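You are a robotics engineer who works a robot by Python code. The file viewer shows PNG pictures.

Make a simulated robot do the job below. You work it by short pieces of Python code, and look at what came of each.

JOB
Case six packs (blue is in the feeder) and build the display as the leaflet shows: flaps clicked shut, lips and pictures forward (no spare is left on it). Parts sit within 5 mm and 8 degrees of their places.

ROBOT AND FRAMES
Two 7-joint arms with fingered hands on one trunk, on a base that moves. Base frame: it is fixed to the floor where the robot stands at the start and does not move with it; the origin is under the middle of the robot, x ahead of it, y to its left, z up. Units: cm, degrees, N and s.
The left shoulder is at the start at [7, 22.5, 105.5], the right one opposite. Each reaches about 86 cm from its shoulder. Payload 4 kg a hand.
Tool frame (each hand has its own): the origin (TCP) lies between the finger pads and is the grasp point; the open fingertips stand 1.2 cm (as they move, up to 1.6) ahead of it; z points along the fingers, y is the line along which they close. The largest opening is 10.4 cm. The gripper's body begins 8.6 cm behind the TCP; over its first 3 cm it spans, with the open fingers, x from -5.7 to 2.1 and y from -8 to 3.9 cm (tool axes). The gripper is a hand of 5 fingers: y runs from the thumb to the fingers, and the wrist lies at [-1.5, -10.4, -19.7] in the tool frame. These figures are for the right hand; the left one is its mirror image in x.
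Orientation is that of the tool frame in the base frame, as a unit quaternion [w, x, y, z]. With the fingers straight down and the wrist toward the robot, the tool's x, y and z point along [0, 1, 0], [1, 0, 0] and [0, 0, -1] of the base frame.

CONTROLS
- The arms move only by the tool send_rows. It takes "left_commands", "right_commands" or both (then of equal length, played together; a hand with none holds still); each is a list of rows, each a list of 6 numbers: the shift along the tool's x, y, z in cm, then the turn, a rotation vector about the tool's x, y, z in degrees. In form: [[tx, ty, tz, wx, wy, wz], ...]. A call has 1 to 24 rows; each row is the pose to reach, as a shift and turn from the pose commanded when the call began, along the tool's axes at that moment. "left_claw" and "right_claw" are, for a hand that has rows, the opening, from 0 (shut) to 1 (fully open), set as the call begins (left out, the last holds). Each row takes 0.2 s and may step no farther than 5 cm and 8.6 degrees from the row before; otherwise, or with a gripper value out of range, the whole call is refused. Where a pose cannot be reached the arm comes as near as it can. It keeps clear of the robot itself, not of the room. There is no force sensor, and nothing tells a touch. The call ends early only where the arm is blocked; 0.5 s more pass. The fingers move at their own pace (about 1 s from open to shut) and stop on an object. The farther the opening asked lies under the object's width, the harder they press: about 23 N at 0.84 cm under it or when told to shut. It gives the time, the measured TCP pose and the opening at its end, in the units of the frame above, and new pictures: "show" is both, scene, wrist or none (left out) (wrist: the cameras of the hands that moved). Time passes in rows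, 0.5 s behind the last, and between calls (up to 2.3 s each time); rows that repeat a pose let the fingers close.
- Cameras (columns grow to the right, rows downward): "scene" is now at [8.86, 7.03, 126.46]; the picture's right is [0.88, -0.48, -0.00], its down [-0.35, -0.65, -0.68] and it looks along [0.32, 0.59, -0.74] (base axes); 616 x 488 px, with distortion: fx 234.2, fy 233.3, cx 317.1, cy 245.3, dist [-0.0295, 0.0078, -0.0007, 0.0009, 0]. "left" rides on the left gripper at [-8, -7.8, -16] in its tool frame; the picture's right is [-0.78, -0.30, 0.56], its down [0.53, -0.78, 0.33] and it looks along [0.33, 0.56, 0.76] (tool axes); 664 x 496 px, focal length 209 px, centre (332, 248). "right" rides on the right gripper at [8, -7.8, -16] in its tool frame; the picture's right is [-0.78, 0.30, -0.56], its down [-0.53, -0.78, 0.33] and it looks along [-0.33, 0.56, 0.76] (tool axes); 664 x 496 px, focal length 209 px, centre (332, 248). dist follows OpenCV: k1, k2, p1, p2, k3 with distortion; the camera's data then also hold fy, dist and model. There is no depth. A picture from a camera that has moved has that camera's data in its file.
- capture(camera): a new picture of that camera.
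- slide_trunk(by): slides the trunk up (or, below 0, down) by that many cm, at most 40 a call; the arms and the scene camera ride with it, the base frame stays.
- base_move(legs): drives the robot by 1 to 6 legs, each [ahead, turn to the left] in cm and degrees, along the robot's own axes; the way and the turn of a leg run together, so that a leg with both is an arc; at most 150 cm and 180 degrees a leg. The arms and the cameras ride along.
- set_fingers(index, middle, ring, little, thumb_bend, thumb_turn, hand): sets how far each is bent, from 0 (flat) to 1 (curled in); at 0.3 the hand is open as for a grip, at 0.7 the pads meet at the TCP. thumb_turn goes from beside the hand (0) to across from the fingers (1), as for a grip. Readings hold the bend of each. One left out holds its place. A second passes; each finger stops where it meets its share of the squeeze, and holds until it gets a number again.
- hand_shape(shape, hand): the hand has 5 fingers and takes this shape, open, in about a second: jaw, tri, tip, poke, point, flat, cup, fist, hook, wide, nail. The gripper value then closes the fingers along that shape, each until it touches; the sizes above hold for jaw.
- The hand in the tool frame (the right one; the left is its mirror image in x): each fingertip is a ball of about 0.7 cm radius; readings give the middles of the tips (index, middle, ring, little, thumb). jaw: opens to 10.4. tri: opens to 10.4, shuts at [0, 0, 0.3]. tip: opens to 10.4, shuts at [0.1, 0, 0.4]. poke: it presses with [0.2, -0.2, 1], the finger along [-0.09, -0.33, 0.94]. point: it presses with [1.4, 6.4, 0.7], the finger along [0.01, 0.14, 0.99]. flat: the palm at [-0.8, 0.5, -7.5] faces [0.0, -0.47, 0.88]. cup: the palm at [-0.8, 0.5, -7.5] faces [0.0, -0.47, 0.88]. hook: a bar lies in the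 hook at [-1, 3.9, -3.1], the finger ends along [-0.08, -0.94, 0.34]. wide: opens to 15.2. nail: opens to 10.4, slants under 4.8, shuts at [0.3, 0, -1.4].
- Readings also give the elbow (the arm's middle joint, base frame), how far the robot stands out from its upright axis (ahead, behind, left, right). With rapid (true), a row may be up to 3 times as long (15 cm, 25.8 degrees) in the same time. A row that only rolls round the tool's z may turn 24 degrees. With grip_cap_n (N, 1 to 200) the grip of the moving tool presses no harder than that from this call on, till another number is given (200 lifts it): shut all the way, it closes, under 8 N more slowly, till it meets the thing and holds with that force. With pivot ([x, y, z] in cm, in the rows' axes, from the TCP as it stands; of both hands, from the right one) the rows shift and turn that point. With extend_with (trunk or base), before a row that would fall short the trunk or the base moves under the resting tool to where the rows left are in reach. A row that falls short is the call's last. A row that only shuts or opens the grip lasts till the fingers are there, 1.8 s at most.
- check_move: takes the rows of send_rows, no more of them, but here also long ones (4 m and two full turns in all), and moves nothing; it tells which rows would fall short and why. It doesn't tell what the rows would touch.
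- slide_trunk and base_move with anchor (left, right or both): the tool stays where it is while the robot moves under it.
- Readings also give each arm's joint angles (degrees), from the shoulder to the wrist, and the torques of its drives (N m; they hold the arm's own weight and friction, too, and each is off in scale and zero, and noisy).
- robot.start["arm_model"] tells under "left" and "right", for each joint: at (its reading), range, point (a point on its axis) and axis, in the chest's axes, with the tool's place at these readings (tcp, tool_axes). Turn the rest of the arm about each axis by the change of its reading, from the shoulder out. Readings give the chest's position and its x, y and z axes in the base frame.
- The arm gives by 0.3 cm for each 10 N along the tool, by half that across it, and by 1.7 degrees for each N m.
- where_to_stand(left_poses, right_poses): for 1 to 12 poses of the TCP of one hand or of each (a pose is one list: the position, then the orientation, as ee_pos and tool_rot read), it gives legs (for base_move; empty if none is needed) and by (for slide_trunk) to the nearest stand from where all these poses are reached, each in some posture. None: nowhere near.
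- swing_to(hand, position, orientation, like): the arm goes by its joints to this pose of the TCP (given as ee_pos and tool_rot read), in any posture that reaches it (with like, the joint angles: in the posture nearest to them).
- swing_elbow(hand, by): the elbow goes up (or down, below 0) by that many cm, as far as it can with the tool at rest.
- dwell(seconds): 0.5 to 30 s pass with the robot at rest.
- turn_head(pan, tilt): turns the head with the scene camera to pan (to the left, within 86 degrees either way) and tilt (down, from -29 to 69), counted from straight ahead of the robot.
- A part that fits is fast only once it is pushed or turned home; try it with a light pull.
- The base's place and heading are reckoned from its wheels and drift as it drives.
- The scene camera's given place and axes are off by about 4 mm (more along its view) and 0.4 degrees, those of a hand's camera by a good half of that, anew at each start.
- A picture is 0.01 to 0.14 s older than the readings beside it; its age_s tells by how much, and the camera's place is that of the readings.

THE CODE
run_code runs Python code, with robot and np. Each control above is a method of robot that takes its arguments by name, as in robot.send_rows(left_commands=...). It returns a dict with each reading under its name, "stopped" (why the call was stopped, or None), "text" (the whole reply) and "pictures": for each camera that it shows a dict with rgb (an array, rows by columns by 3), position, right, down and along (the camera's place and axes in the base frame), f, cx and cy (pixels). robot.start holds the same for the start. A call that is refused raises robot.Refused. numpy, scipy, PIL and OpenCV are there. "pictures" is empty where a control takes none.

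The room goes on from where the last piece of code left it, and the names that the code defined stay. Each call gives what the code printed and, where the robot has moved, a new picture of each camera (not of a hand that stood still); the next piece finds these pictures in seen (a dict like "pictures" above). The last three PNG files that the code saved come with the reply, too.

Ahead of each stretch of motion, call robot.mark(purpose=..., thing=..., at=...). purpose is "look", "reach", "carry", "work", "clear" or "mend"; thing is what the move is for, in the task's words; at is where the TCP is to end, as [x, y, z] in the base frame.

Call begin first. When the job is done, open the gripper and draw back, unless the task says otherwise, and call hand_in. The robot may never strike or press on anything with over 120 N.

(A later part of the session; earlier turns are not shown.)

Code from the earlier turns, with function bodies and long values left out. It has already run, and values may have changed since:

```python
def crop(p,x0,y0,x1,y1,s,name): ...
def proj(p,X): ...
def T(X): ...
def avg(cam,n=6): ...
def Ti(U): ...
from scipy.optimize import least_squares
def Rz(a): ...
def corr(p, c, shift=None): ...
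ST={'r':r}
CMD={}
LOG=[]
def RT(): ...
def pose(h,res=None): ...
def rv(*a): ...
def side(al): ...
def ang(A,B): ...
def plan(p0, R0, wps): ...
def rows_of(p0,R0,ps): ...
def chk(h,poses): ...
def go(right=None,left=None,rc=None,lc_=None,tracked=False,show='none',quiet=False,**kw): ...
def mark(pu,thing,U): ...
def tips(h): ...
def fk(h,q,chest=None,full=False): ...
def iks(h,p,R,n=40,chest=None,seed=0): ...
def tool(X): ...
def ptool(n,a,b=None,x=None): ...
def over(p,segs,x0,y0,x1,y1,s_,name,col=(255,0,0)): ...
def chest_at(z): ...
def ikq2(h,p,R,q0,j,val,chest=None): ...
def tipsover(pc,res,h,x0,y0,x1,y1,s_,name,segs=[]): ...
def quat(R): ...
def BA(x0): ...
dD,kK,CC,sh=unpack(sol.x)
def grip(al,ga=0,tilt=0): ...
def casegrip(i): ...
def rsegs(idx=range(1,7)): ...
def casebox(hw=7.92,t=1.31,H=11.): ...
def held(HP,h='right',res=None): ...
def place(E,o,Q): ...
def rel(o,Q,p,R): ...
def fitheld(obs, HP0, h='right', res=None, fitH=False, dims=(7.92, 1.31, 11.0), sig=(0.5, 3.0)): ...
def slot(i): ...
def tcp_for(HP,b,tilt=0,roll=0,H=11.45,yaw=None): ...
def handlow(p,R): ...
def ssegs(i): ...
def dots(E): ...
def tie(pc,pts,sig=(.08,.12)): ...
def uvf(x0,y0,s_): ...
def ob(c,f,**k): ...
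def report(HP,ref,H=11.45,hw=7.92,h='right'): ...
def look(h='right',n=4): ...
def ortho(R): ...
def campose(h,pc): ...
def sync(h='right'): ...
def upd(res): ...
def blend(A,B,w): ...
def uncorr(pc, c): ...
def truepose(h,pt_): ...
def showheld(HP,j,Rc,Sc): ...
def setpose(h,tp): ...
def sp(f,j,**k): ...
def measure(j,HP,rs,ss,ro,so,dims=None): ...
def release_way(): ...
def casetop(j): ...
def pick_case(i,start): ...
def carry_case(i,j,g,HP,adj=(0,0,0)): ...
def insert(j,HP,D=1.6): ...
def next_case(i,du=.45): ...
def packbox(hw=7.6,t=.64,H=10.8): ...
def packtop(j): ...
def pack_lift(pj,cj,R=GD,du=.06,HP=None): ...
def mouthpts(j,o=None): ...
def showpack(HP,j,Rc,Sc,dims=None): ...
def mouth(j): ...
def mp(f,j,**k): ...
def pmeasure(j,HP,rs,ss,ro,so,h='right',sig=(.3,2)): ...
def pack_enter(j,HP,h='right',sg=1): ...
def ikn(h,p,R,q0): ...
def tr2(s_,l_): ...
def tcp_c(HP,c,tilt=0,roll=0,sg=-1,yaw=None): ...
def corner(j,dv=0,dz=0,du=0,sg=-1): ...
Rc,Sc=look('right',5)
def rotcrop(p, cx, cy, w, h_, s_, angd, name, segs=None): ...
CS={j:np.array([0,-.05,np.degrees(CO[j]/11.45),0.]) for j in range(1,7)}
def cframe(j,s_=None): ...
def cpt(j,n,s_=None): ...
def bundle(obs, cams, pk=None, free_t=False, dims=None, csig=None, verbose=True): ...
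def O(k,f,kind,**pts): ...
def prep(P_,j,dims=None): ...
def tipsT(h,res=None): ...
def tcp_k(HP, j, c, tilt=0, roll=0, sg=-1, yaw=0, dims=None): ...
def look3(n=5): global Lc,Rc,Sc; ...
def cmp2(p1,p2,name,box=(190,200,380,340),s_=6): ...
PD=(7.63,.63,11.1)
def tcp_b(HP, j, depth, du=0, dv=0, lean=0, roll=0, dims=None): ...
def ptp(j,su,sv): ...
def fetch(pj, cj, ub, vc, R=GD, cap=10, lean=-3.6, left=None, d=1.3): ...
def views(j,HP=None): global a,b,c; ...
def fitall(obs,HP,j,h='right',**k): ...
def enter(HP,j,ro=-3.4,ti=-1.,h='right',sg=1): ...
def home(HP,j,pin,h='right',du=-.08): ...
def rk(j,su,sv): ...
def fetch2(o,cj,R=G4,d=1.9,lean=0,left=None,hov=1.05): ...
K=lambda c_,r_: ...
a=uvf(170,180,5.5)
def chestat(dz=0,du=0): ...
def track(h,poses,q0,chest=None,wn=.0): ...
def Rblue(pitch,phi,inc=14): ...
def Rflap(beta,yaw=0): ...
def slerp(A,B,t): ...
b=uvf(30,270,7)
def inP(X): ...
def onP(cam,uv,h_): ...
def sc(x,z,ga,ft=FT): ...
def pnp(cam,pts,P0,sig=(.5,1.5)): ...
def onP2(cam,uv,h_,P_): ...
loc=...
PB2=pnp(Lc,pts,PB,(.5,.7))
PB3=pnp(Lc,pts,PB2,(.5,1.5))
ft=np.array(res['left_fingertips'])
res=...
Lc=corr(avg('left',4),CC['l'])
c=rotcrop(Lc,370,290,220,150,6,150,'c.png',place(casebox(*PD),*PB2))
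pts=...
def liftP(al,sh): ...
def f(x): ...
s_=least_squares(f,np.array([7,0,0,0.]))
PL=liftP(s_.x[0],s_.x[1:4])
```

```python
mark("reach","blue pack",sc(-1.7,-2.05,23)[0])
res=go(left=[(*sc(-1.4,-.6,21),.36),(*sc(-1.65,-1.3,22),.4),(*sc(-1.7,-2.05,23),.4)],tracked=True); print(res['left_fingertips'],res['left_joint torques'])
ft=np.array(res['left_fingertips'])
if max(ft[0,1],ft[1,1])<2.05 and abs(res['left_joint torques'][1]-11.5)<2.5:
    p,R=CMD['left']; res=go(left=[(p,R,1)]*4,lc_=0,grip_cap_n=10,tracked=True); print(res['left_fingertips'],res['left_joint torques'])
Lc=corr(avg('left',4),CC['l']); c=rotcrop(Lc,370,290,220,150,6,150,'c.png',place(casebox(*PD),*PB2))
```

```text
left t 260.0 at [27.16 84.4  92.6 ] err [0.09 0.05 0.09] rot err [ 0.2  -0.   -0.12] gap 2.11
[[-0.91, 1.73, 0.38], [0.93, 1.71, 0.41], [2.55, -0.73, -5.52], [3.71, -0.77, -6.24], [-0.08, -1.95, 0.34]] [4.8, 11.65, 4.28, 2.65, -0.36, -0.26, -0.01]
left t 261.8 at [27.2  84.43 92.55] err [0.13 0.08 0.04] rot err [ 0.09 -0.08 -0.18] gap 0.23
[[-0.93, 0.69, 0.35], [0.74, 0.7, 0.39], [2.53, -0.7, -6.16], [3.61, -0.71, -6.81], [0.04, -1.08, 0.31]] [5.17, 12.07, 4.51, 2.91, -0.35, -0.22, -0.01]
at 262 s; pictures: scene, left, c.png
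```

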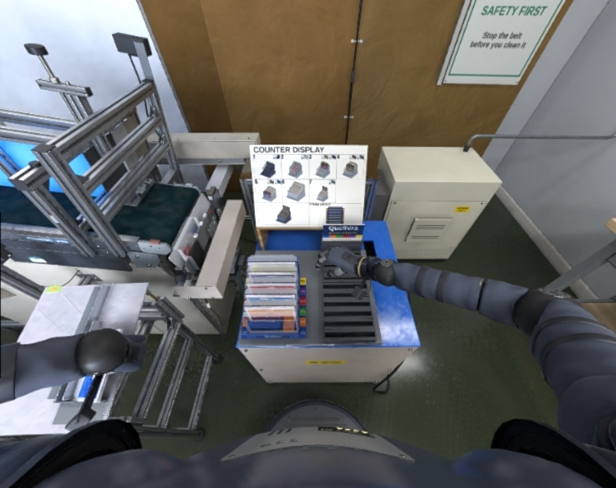

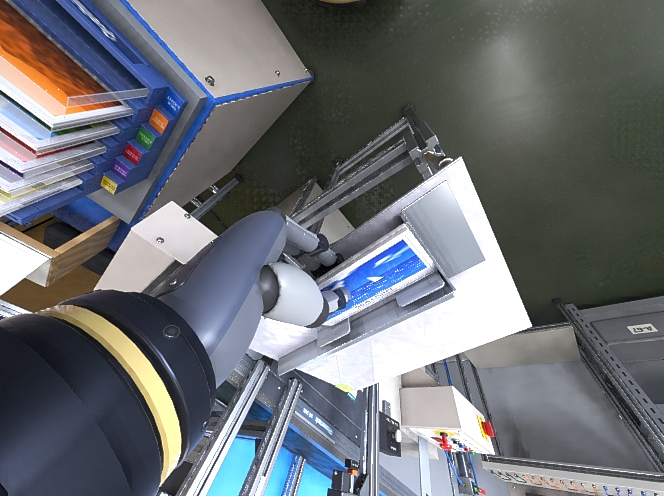

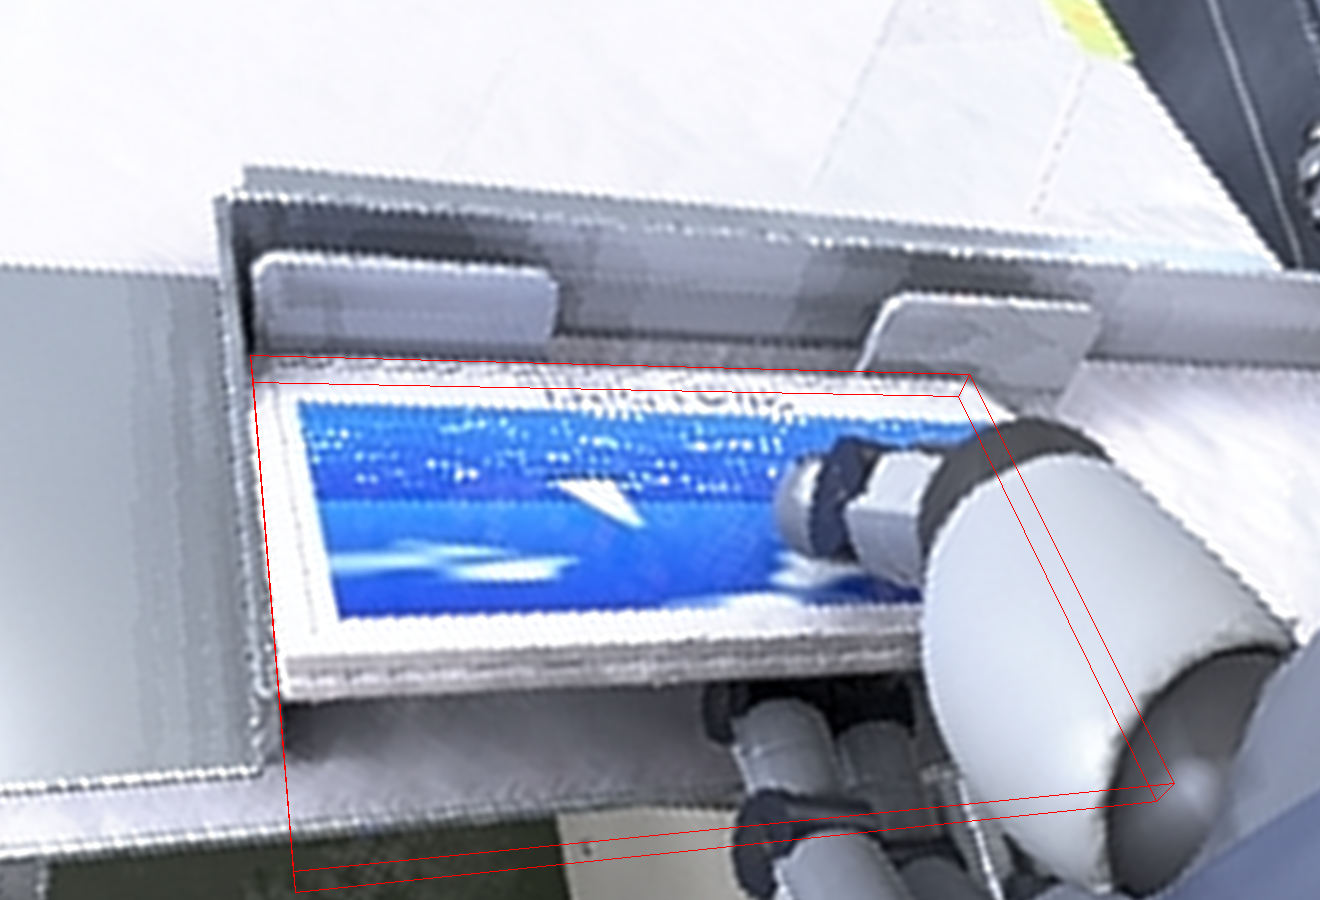

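```python
pts=[(loc['TR'],c(340,620)),(loc['BR'],c(298,400)),(loc['sail'],c(648,528)),(loc['sail2'],c(555,480)),((-.315,-7.63,0),c(282,658)),((.315,-7.63,0),c(285,702))]
s_=least_squares(f,np.array([18,0,0,0.])); print(s_.x,s_.fun[:-3]*.5); PL=liftP(s_.x[0],s_.x[1:4]); al0=s_.x[0]
print('tips in lifted pack',[(PL[1].T@(x-PL[0])).round(2) for x in tips('left')[[0,1,4]]])
HPb=rel(*PL,*CMD['left']); print(HPb)
def pv(al,sh):
    o,Q=liftP(al,s_.x[1:4]+PB2[1]@np.array(sh)); R=Q@HPb[1].T; return o-R@HPb[0],R
p1,R1=tcp_k(HPb,1,(0,.45,1.6),0,3,sg=-1); print(p1)
pa,Ra=pv(62,(-.4,.5,2.2))
WB=[(*pv(40,(0,.3,.9)),1.3,7),(pa,Ra,1.5,7.5),(pa+[.3,-5,2.2],slerp(Ra,R1,.15),2,7),((33,68,101),slerp(Ra,R1,.62),3,8),((39.8,55,98),R1,3,8),(p1+[-.2,1,1.6],R1,2.5),(p1,R1,1.)]
ps=plan(*CMD['left'],WB); print(len(ps),chk('left',ps[:24])[:300])
for x,(p_,R_) in list(zip(track('left',ps,ST['r']['left_joint angles']),ps))[::2]:
    o,Q=p_+R_@HPb[0],R_@HPb[1]; print(p_.round(0),x[0].round(0),round(x[1],2),'wrist',x[2][5].round(0),'BL',(o+Q@[0,7.63,-11.1]).round(1),'BR',(o+Q@[0,-7.63,-11.1]).round(1))
```

```text
[20.98  0.11 -0.19  0.05] [-0.21 -0.06  0.39  0.33  1.11 -0.34 -0.04 -0.54 -0.21  0.25 -0.32  0.34]
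tips in lifted pack [array([ 0.45, -0.74, -2.19]), array([ 0.47,  0.93, -2.24]), array([-1.31,  0.25, -2.21])]
(array([-0.07,  0.27, -1.79]), array([[ 0.01,  1.  , -0.01],
       [ 1.  , -0.01,  0.03],
       [ 0.03, -0.01, -1.  ]]))
[40.89 49.14 95.44]
25 left hand would fall short: row 15, 16, 17, 18, 19 (row 15: joint 4 at its end (1 is at the shoulder); short by 1.0 cm and 2.0 degrees; another posture of the arm reaches the last pose; with extend_with the robot looks for a place from which the rows are in reach)
left fingertips at the last pose, a
[27. 85. 93.] [ -3.  98. -49. 133.  29. -59. -18.] 0.0 wrist [ 24.  74. 113.] BL [35.5 92.5 90.3] BR [20.7 92.5 86.6]
[27. 85. 95.] [ -3. 112. -53. 131.  40. -32. -23.] 0.0 wrist [ 23.  79. 116.] BL [35.7 91.9 90.4] BR [20.9 91.8 86.7]
[26. 87. 97.] [-21. 129. -51. 123.  46.   7. -22.] 0.01 wrist [ 23.  86. 119.] BL [35.8 91.2 90.6] BR [21.  91.1 86.8]
[26. 85. 98.] [-22. 132. -54. 120.  42.  21. -14.] 0.0 wrist [ 22.  88. 120.] BL [35.7 89.6 91.6] BR [20.9 88.3 87.7]
[ 27.  82. 100.] [-15. 132. -55. 127.  46.  16. -10.] 0.0 wrist [ 22.  85. 121.] BL [35.3 87.3 93. ] BR [21.  83.7 89. ]
[ 29.  77. 100.] [ -3. 126. -54. 134.  54.   2.  -5.] 0.01 wrist [ 23.  81. 121.] BL [36.2 83.9 93.2] BR [23.2 76.9 89.3]
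[ 31.  73. 101.] [ 17. 114. -59. 140.  47. -19.  13.] 0.01 wrist [ 23.  76. 121.] BL [36.9 80.3 93.4] BR [26.  70.2 89.8]
[ 33.  68. 101.] [ 26. 103. -60. 144.  38. -36.  35.] 0.33 wrist [ 25.  71. 121.] BL [37.3 76.2 93.4] BR [29.2 63.7 90.4]
[ 36.  63. 100.] [ 28.  85. -59. 144.  29. -57.  52.] 0.79 wrist [ 27.  65. 120.] BL [38.3 71.3 91.7] BR [33.3 57.1 89.5]
[38. 58. 99.] [ 29.  67. -59. 143.  20. -78.  66.] 0.0 wrist [ 28.  59. 118.] BL [39.4 65.9 90. ] BR [37.7 50.8 88.7]
[40. 53. 98.] [ 30.  54. -61. 139.  15. -89.  70.] 0.0 wrist [ 29.  54. 117.] BL [40.2 61.4 88.8] BR [40.2 46.2 88. ]
[41. 50. 97.] [ 32.  46. -64. 136.  12. -93.  71.] 0.0 wrist [ 30.  51. 117.] BL [40.8 58.2 88.1] BR [40.8 42.9 87.3]
[41. 49. 95.] [ 32.  44. -66. 134.   9. -92.  71.] 0.0 wrist [ 30.  50. 115.] BL [41.  57.2 86.5] BR [41.  41.9 85.7]
at 262 s; pictures: scene
```

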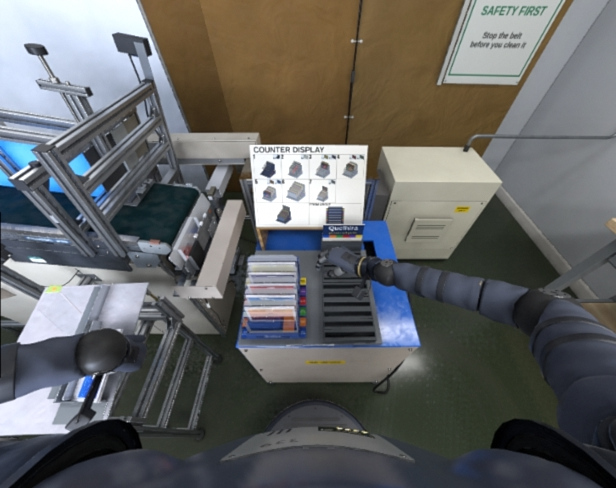

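```python
pa,Ra=pv(38,(-.3,.4,1.))
WB=[(pa,Ra,1.,5),(pa+[.6,-3.5,2.4],slerp(Ra,R1,.12),1.6,6),((33,75.5,99),slerp(Ra,R1,.42),2.6,7),((38.5,66,99),slerp(Ra,R1,.8),3,7),((40.6,56,98),R1,3,7),(p1+[0,1,1.6],R1,2.6),(p1,R1,1.)]
ps=plan(*CMD['left'],WB); print(len(ps),chk('left',ps[:24])[:300])
for x,(p_,R_) in list(zip(track('left',ps,ST['r']['left_joint angles']),ps))[::2]:
    o,Q=p_+R_@HPb[0],R_@HPb[1]; print(p_.round(0),x[0].round(0),round(x[1],2),'wrist',x[2][5].round(0),'BL',(o+Q@[0,7.63,-11.1]).round(1),'BR',(o+Q@[0,-7.63,-11.1]).round(1))
```

```text
26 every row is in reach
left fingertips at the last pose, as now bent (base frame): [[17.2, 62.2, 96.5], [16.5, 63.8, 96.6], [14.5, 64.4, 103.4], [14.0, 65.4, 103.9], [15.2, 62.3, 96.6]]
[27. 85. 93.] [ -4.  96. -48. 133.  28. -64. -18.] 0.0 wrist [ 24.  73. 112.] BL [35.5 92.5 90.4] BR [20.7 92.5 86.7]
[27. 85. 94.] [ -2. 106. -51. 133.  34. -46. -19.] 0.0 wrist [ 24.  76. 115.] BL [35.6 92.1 90.6] BR [20.8 92.  86.9]
[27. 84. 96.] [ -1. 112. -52. 134.  40. -37. -18.] 0.0 wrist [ 23.  77. 117.] BL [35.6 91.  91.5] BR [20.9 90.  87.5]
[27. 82. 98.] [  3. 113. -52. 137.  43. -38. -12.] 0.0 wrist [ 24.  76. 119.] BL [35.4 89.3 93. ] BR [21.1 86.5 88.5]
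[30. 79. 98.] [  7. 109. -48. 137.  48. -41.  -3.] 0.0 wrist [ 26.  75. 120.] BL [36.9 87.2 93.3] BR [23.8 81.1 88.4]
[33. 76. 99.] [ 10. 103. -44. 137.  50. -45.   8.] 0.0 wrist [ 28.  73. 121.] BL [38.2 84.8 93.5] BR [27.1 75.6 88.5]
[35. 72. 99.] [ 13.  97. -43. 138.  46. -50.  21.] 0.0 wrist [ 29.  71. 120.] BL [38.8 81.8 92.8] BR [29.7 70.5 88.2]
[37. 69. 99.] [ 14.  90. -42. 138.  41. -56.  34.] 0.0 wrist [ 29.  69. 120.] BL [39.4 78.6 92.1] BR [32.7 65.5 88.2]
[38. 66. 99.] [ 15.  82. -41. 139.  35. -63.  46.] 0.0 wrist [ 30.  66. 120.] BL [40.1 75.1 91.3] BR [35.9 60.7 88.5]
[40. 61. 98.] [ 17.  68. -42. 140.  26. -76.  55.] 0.0 wrist [ 30.  62. 119.] BL [40.4 69.6 90.2] BR [38.3 54.6 88.3]
[41. 56. 98.] [ 18.  55. -46. 139.  16. -86.  62.] 0.0 wrist [ 30.  57. 118.] BL [40.7 64.  89.1] BR [40.7 48.8 88.3]
[41. 52. 97.] [ 21.  46. -51. 137.  11. -92.  62.] 0.0 wrist [ 30.  53. 117.] BL [40.9 60.1 88.5] BR [40.9 44.9 87.7]
[41. 50. 96.] [ 22.  41. -54. 135.   7. -94.  62.] 0.0 wrist [ 30.  50. 116.] BL [41.  57.7 87.3] BR [41.  42.4 86.5]
at 262 s; pictures: scene
```

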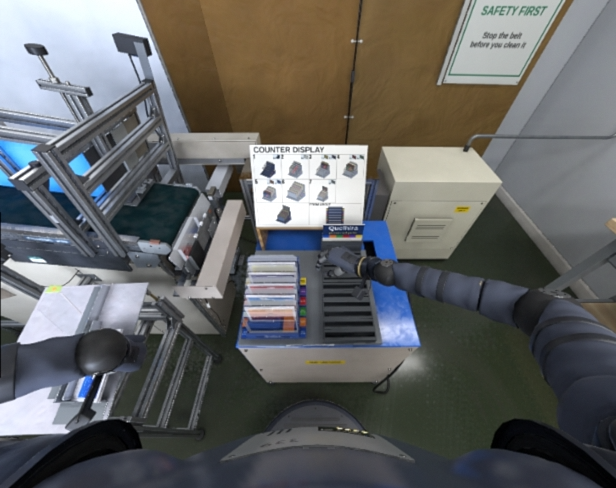

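```python
WB=[(pa,Ra,1.,6),(pa+[.6,-3.5,2.4],slerp(Ra,R1,.12),1.6,6),((33,75.5,99),slerp(Ra,R1,.42),2.9,8),((38.5,66,99),slerp(Ra,R1,.8),3,8),((40.6,56,98),R1,3.5,8),(p1+[0,1,1.6],R1,3),(p1,R1,1.)]
print(len(plan(*CMD['left'],WB)))
mark("carry","blue pack to the front case",p1-[0,0,9])
res=go(left=WB,tracked=True); print(res['left_finger_gap'],res['left_fingertips'],res['left_joint angles'])
def viewsL(j):
    global a,b,c
    look3(); m=cframe(j)[0]
    uv=proj(Rc,Ti(m+[0,-4,2]))[0]; c=rotcrop(Rc,uv[0]+20,uv[1],150,200,6.5,0,'c.png')
    crop(Lc,294,215,494,395,7,'a.png'); a=uvf(294,215,7)
    uv=proj(Sc,Ti(m))[0].astype(int); crop(Sc,uv[0]-50,uv[1]-45,uv[0]+50,uv[1]+35,12,'b.png'); b=uvf(uv[0]-50,uv[1]-45,12)
viewsL(1)
```

```text
22
left t 267.4 at [40.93 49.3  95.41] err [ 0.04  0.16 -0.03] rot err [0.18 0.29 0.13] gap 0.16
0.16 [[-0.93, 0.69, 0.35], [0.85, 0.62, 0.39], [2.56, -0.46, -6.6], [3.69, -0.56, -7.1], [-0.02, -0.99, 0.27]] [20.5, 39.3, -53.3, 133.5, 5.6, -93.5, 60.9]
at 267 s; pictures: scene, left, c.png, a.png, b.png
```

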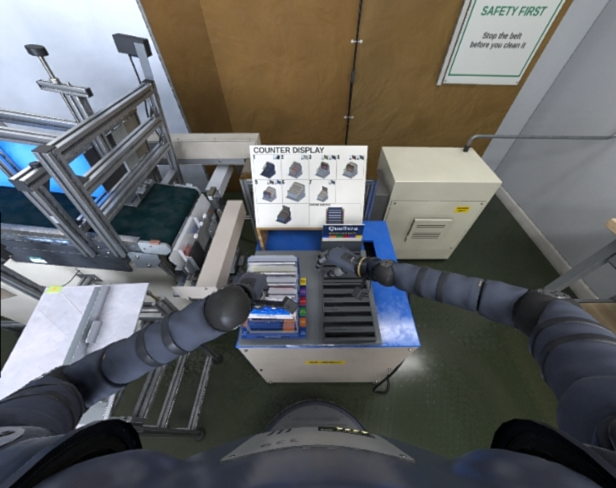

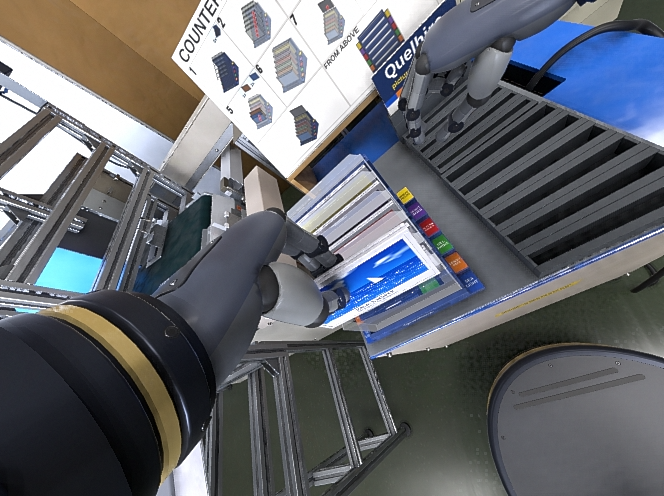

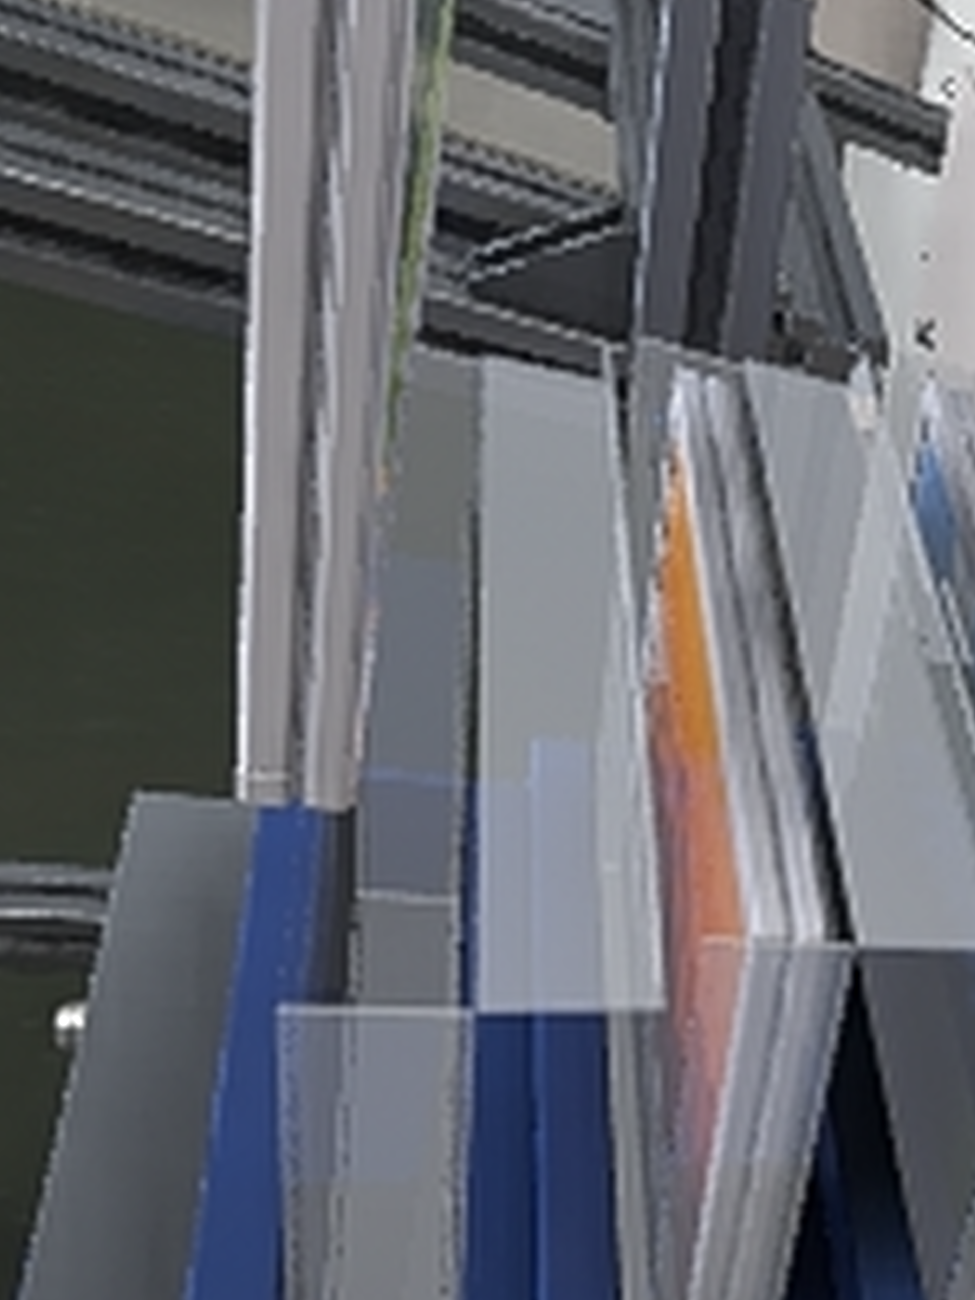

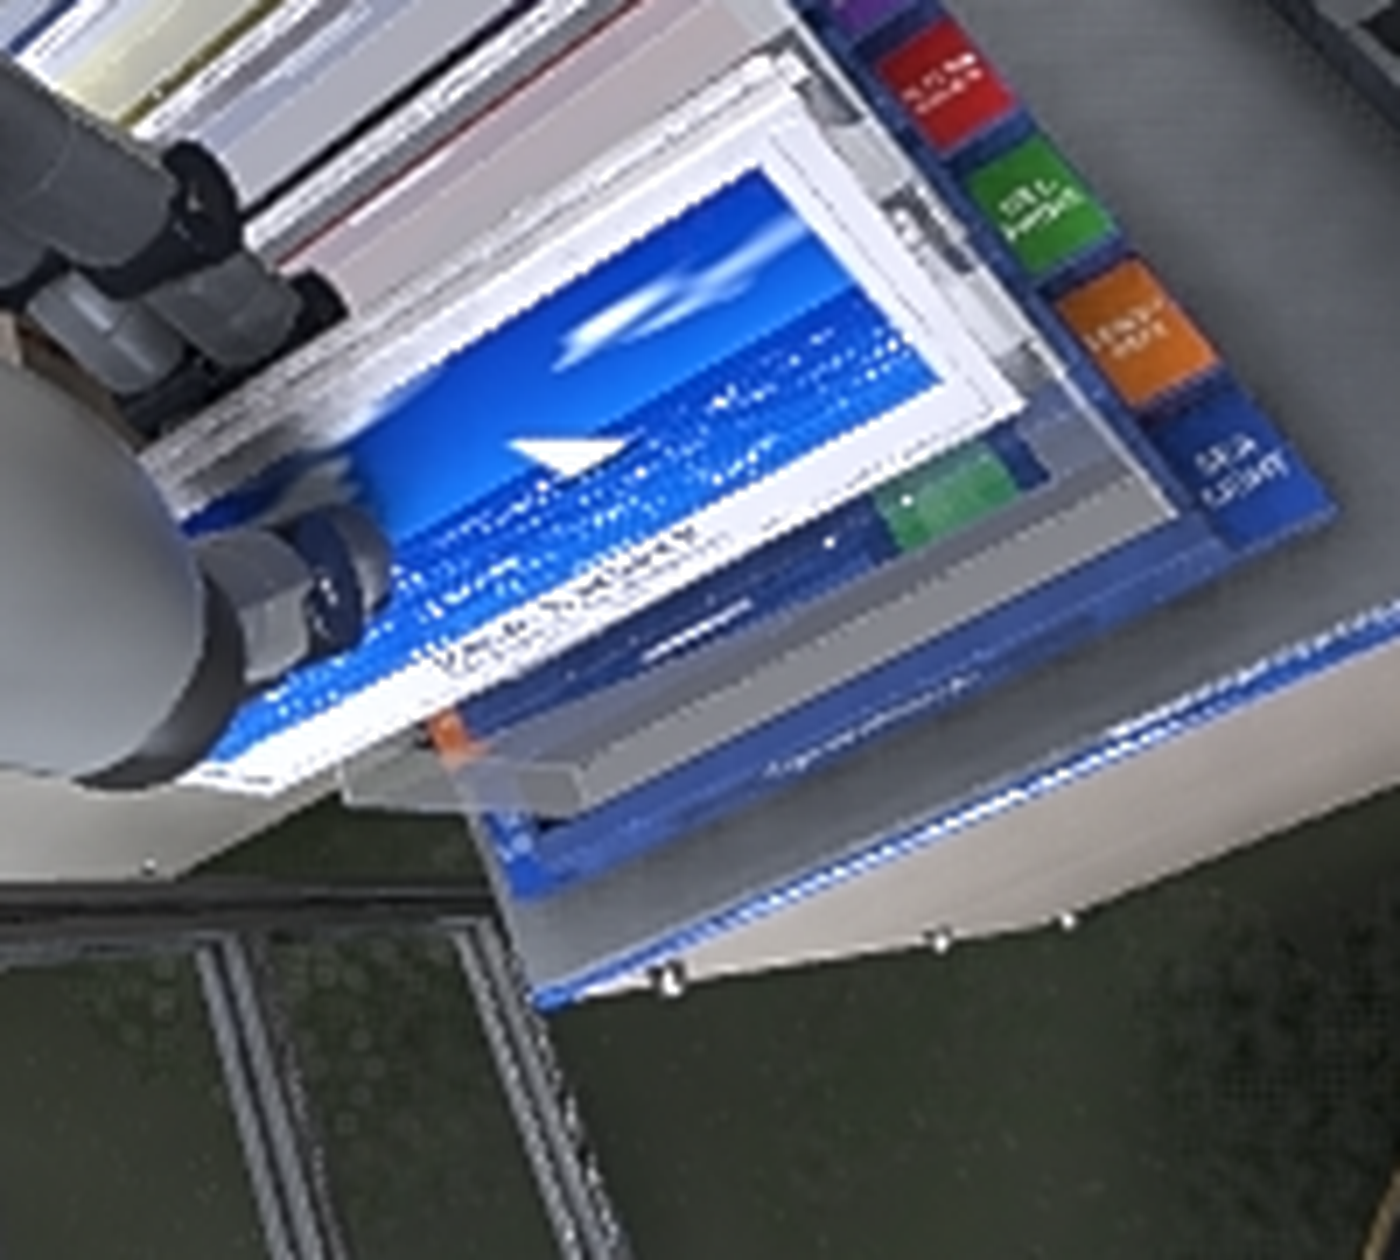

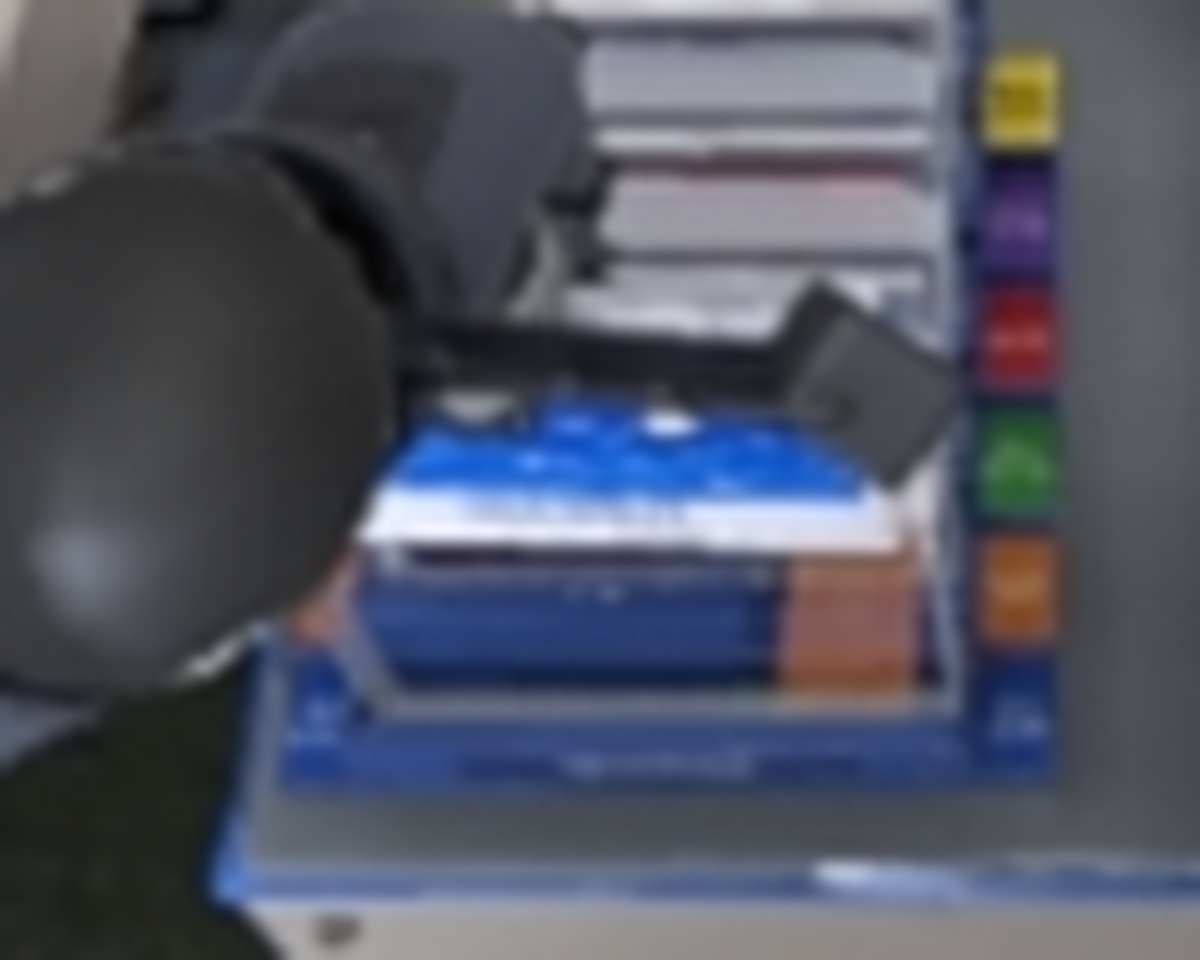

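```python
obs=O('r',c,1,RF=(278,1008),RH=(473,1010),RP=(665,1007),LH=(483,360),LP=(603,378))+O('r',c,2,RF=(700,938),RH=(857,945),LF=(637,340),LH=(745,360))+O('r',c,'P',BRF=(238,803),BRR=(352,808))
obs+=O('l',a,1,LF=(345,803),RF=(1072,392),BRF=(1177,517),BLF=(582,805))+O('l',a,'P',TRF=(800,100),TRH=(778,55),BRF=(1025,405),BLF=(265,795))
obs+=O('s',b,'P',BRF=(900,548),BLF=(360,543))+O('s',b,1,BRF=(960,715),BLF=(385,715))
C_,S_,P_=bundle(obs,{'r':Rc,'l':Lc,'s':Sc},held(HPb,'left'),csig={'r':(.3,.3),'l':(.3,.3),'s':(.15,.15)}); CSk={k:v.copy() for k,v in CS.items()}; CS.update(S_); prep(P_,1)
D_=dots(place(casebox(*PD),*P_))+[[Ti(cpt(k,n))] for k in (1,2) for n in ('LF','LH','LP','RF','RH','RP','BLF','BRF')]
uv=proj(Rc,Ti(cframe(1,CSk[1])[0]+[0,-4,2]))[0]; rotcrop(C_['r'],uv[0]+20,uv[1],150,200,6.5,0,'c.png',D_); over(C_['l'],D_,294,215,494,395,7,'a.png')
```

```text
rms 3.13 bad [('r', 1, 'LP', [2.1, 1.1]), ('r', 2, 'LF', [0.7, -2.0]), ('r', 'P', 'BRR', [-2.5, 1.6]), ('l', 1, 'RF', [1.2, 2.3]), ('s', 'P', 'BLF', [-19.8, -2.0]), ('s', 1, 'BRF', [-0.3, 2.0]), ('s', 1, 'BLF', [1.4, 2.9])]
{'r': [-0.47, 0.12, -0.16, -0.05, -0.0, 0.04], 'l': [0.0, 0.35, -0.08, -0.11, -0.02, -0.12], 's': [-0.03, 0.03, -0.06, -0.21, -0.03, -0.0]}
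{1: [0.02, -0.07, -0.68, 0.22], 2: [0.01, -0.03, -2.07, -0.03]} dims [ 7.63  0.63 11.1 ]
in case frame: rot [ 2.05  1.88 -0.65] BL [-0.33  0.25  2.66] BR [-0.51  0.26  2.12]
at 267 s; pictures: c.png, a.png
```

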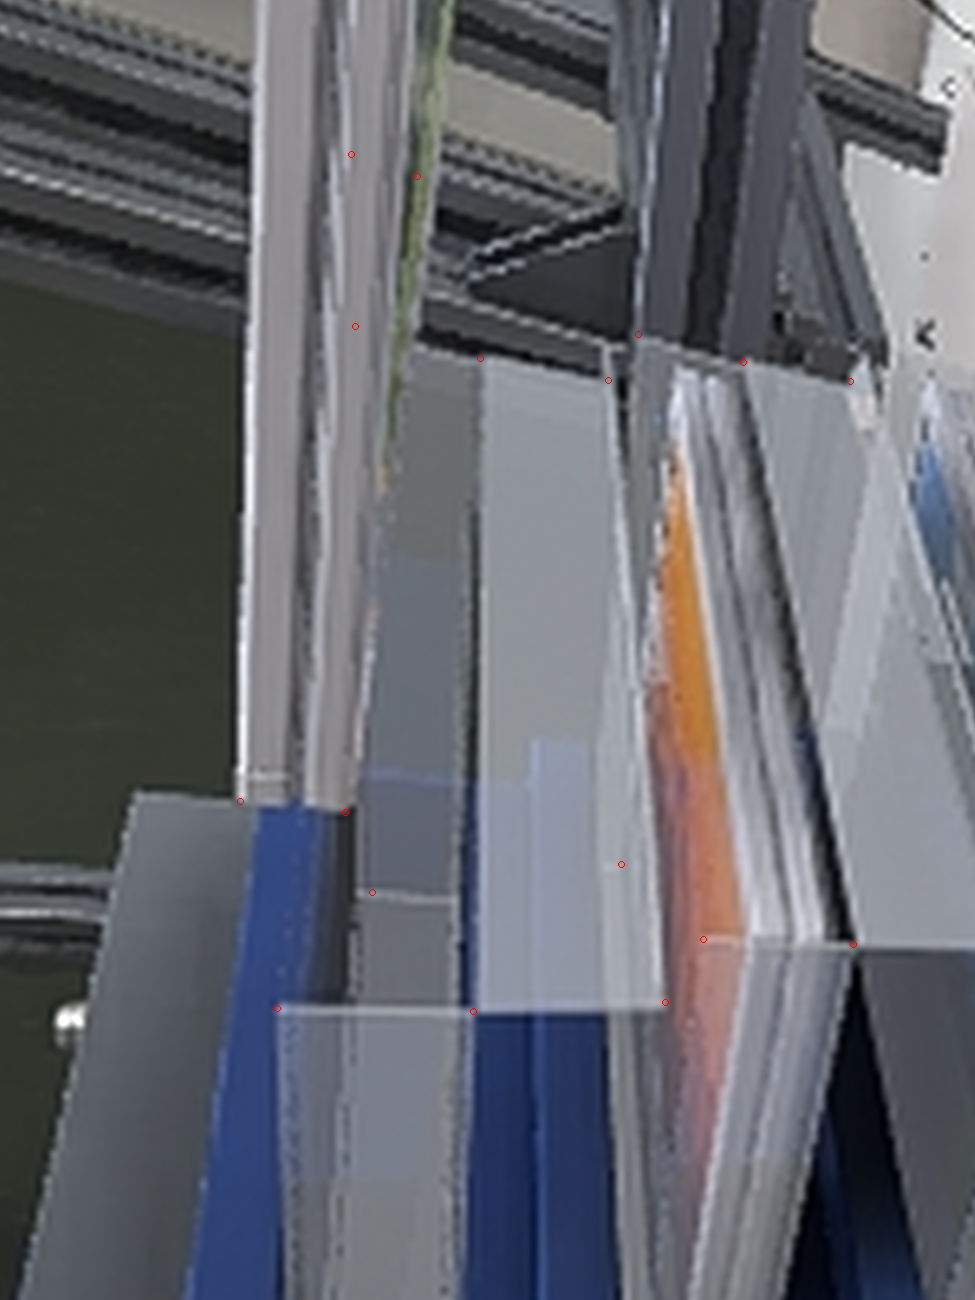

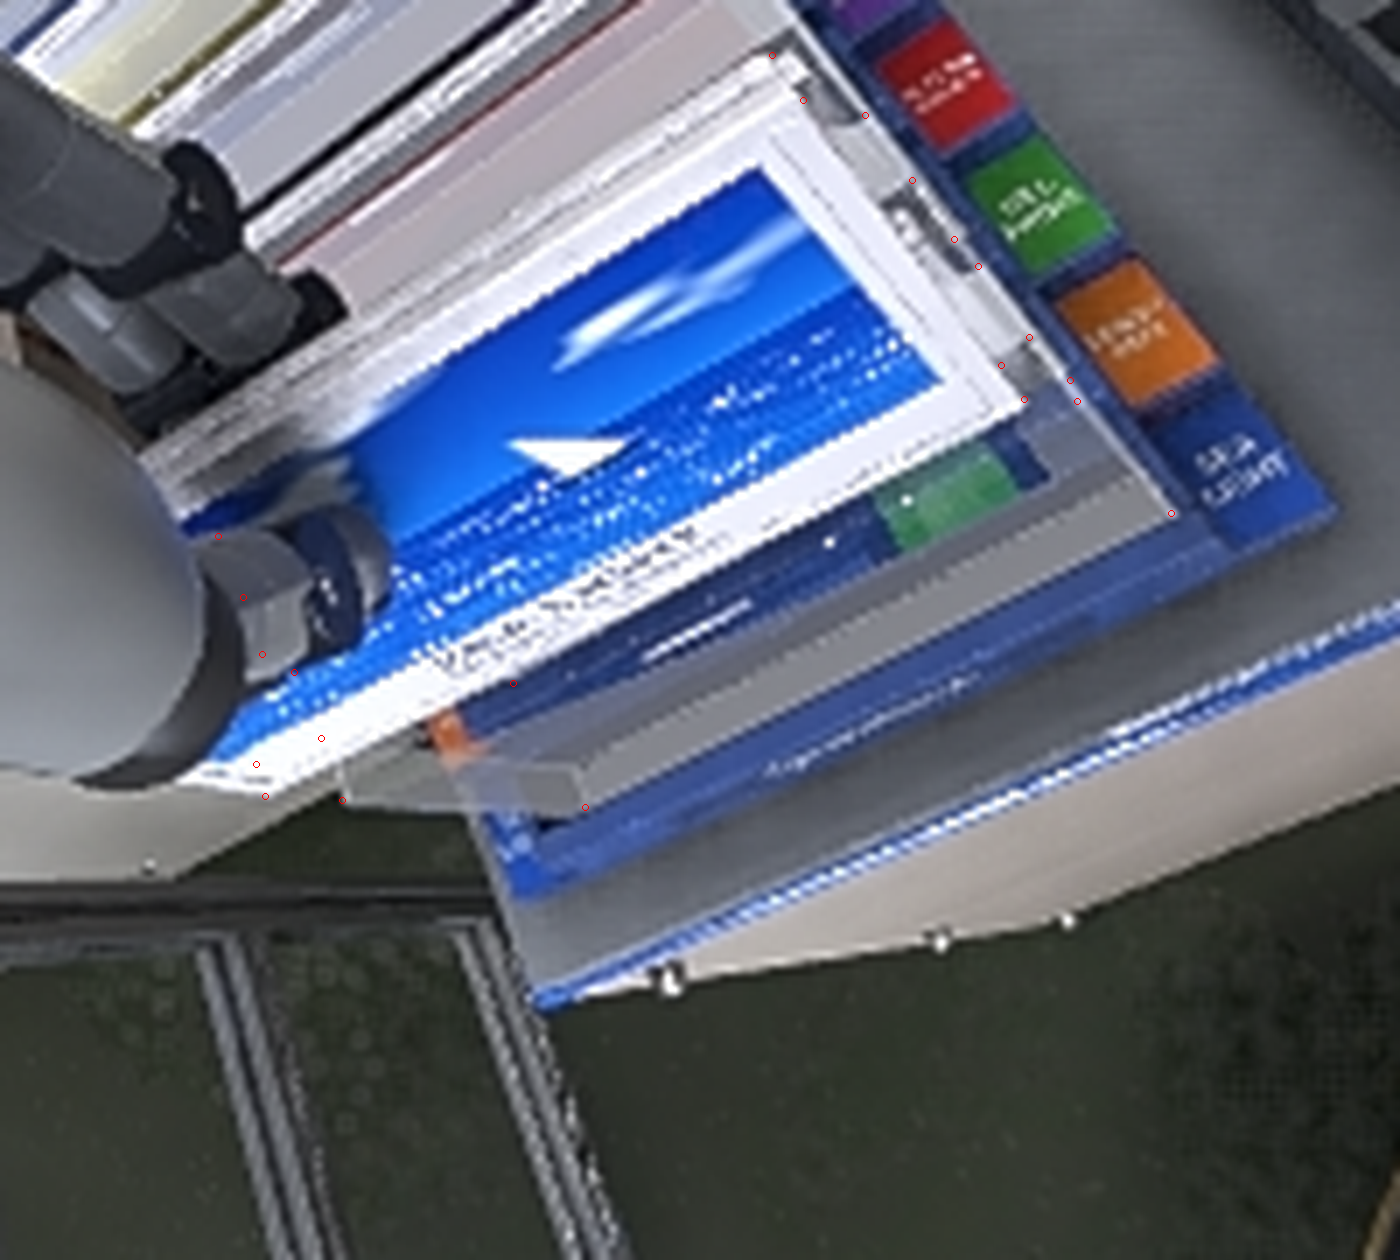

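```python
tp=truepose('left',C_['l']); print(tp[0]-CMD['left'][0]); setpose('left',tp); HPb=rel(*P_,*tp)
mark("carry","blue pack into the front case",tcp_k(HPb,1,(0,0,-7),0,0)[0])
res=go(left=[(*tcp_k(HPb,1,(0,.4,1.1),0,3,sg=-1),.6,2),(*tcp_k(HPb,1,(0,.35,.4),0,3.2,sg=-1),.36)],tracked=True); print(res['left_fingertips'])
viewsL(1)
```

```text
[-0.07  0.23 -0.29]
left t 268.5 at [41.42 49.08 93.92] err [ 0.44 -0.2   0.33] rot err [-0.39 -0.17  0.08] gap 0.16
[[-0.93, 0.69, 0.35], [0.85, 0.62, 0.39], [2.56, -0.46, -6.6], [3.69, -0.56, -7.1], [-0.02, -0.99, 0.27]]
at 269 s; pictures: scene, left, c.png, a.png, b.png
```

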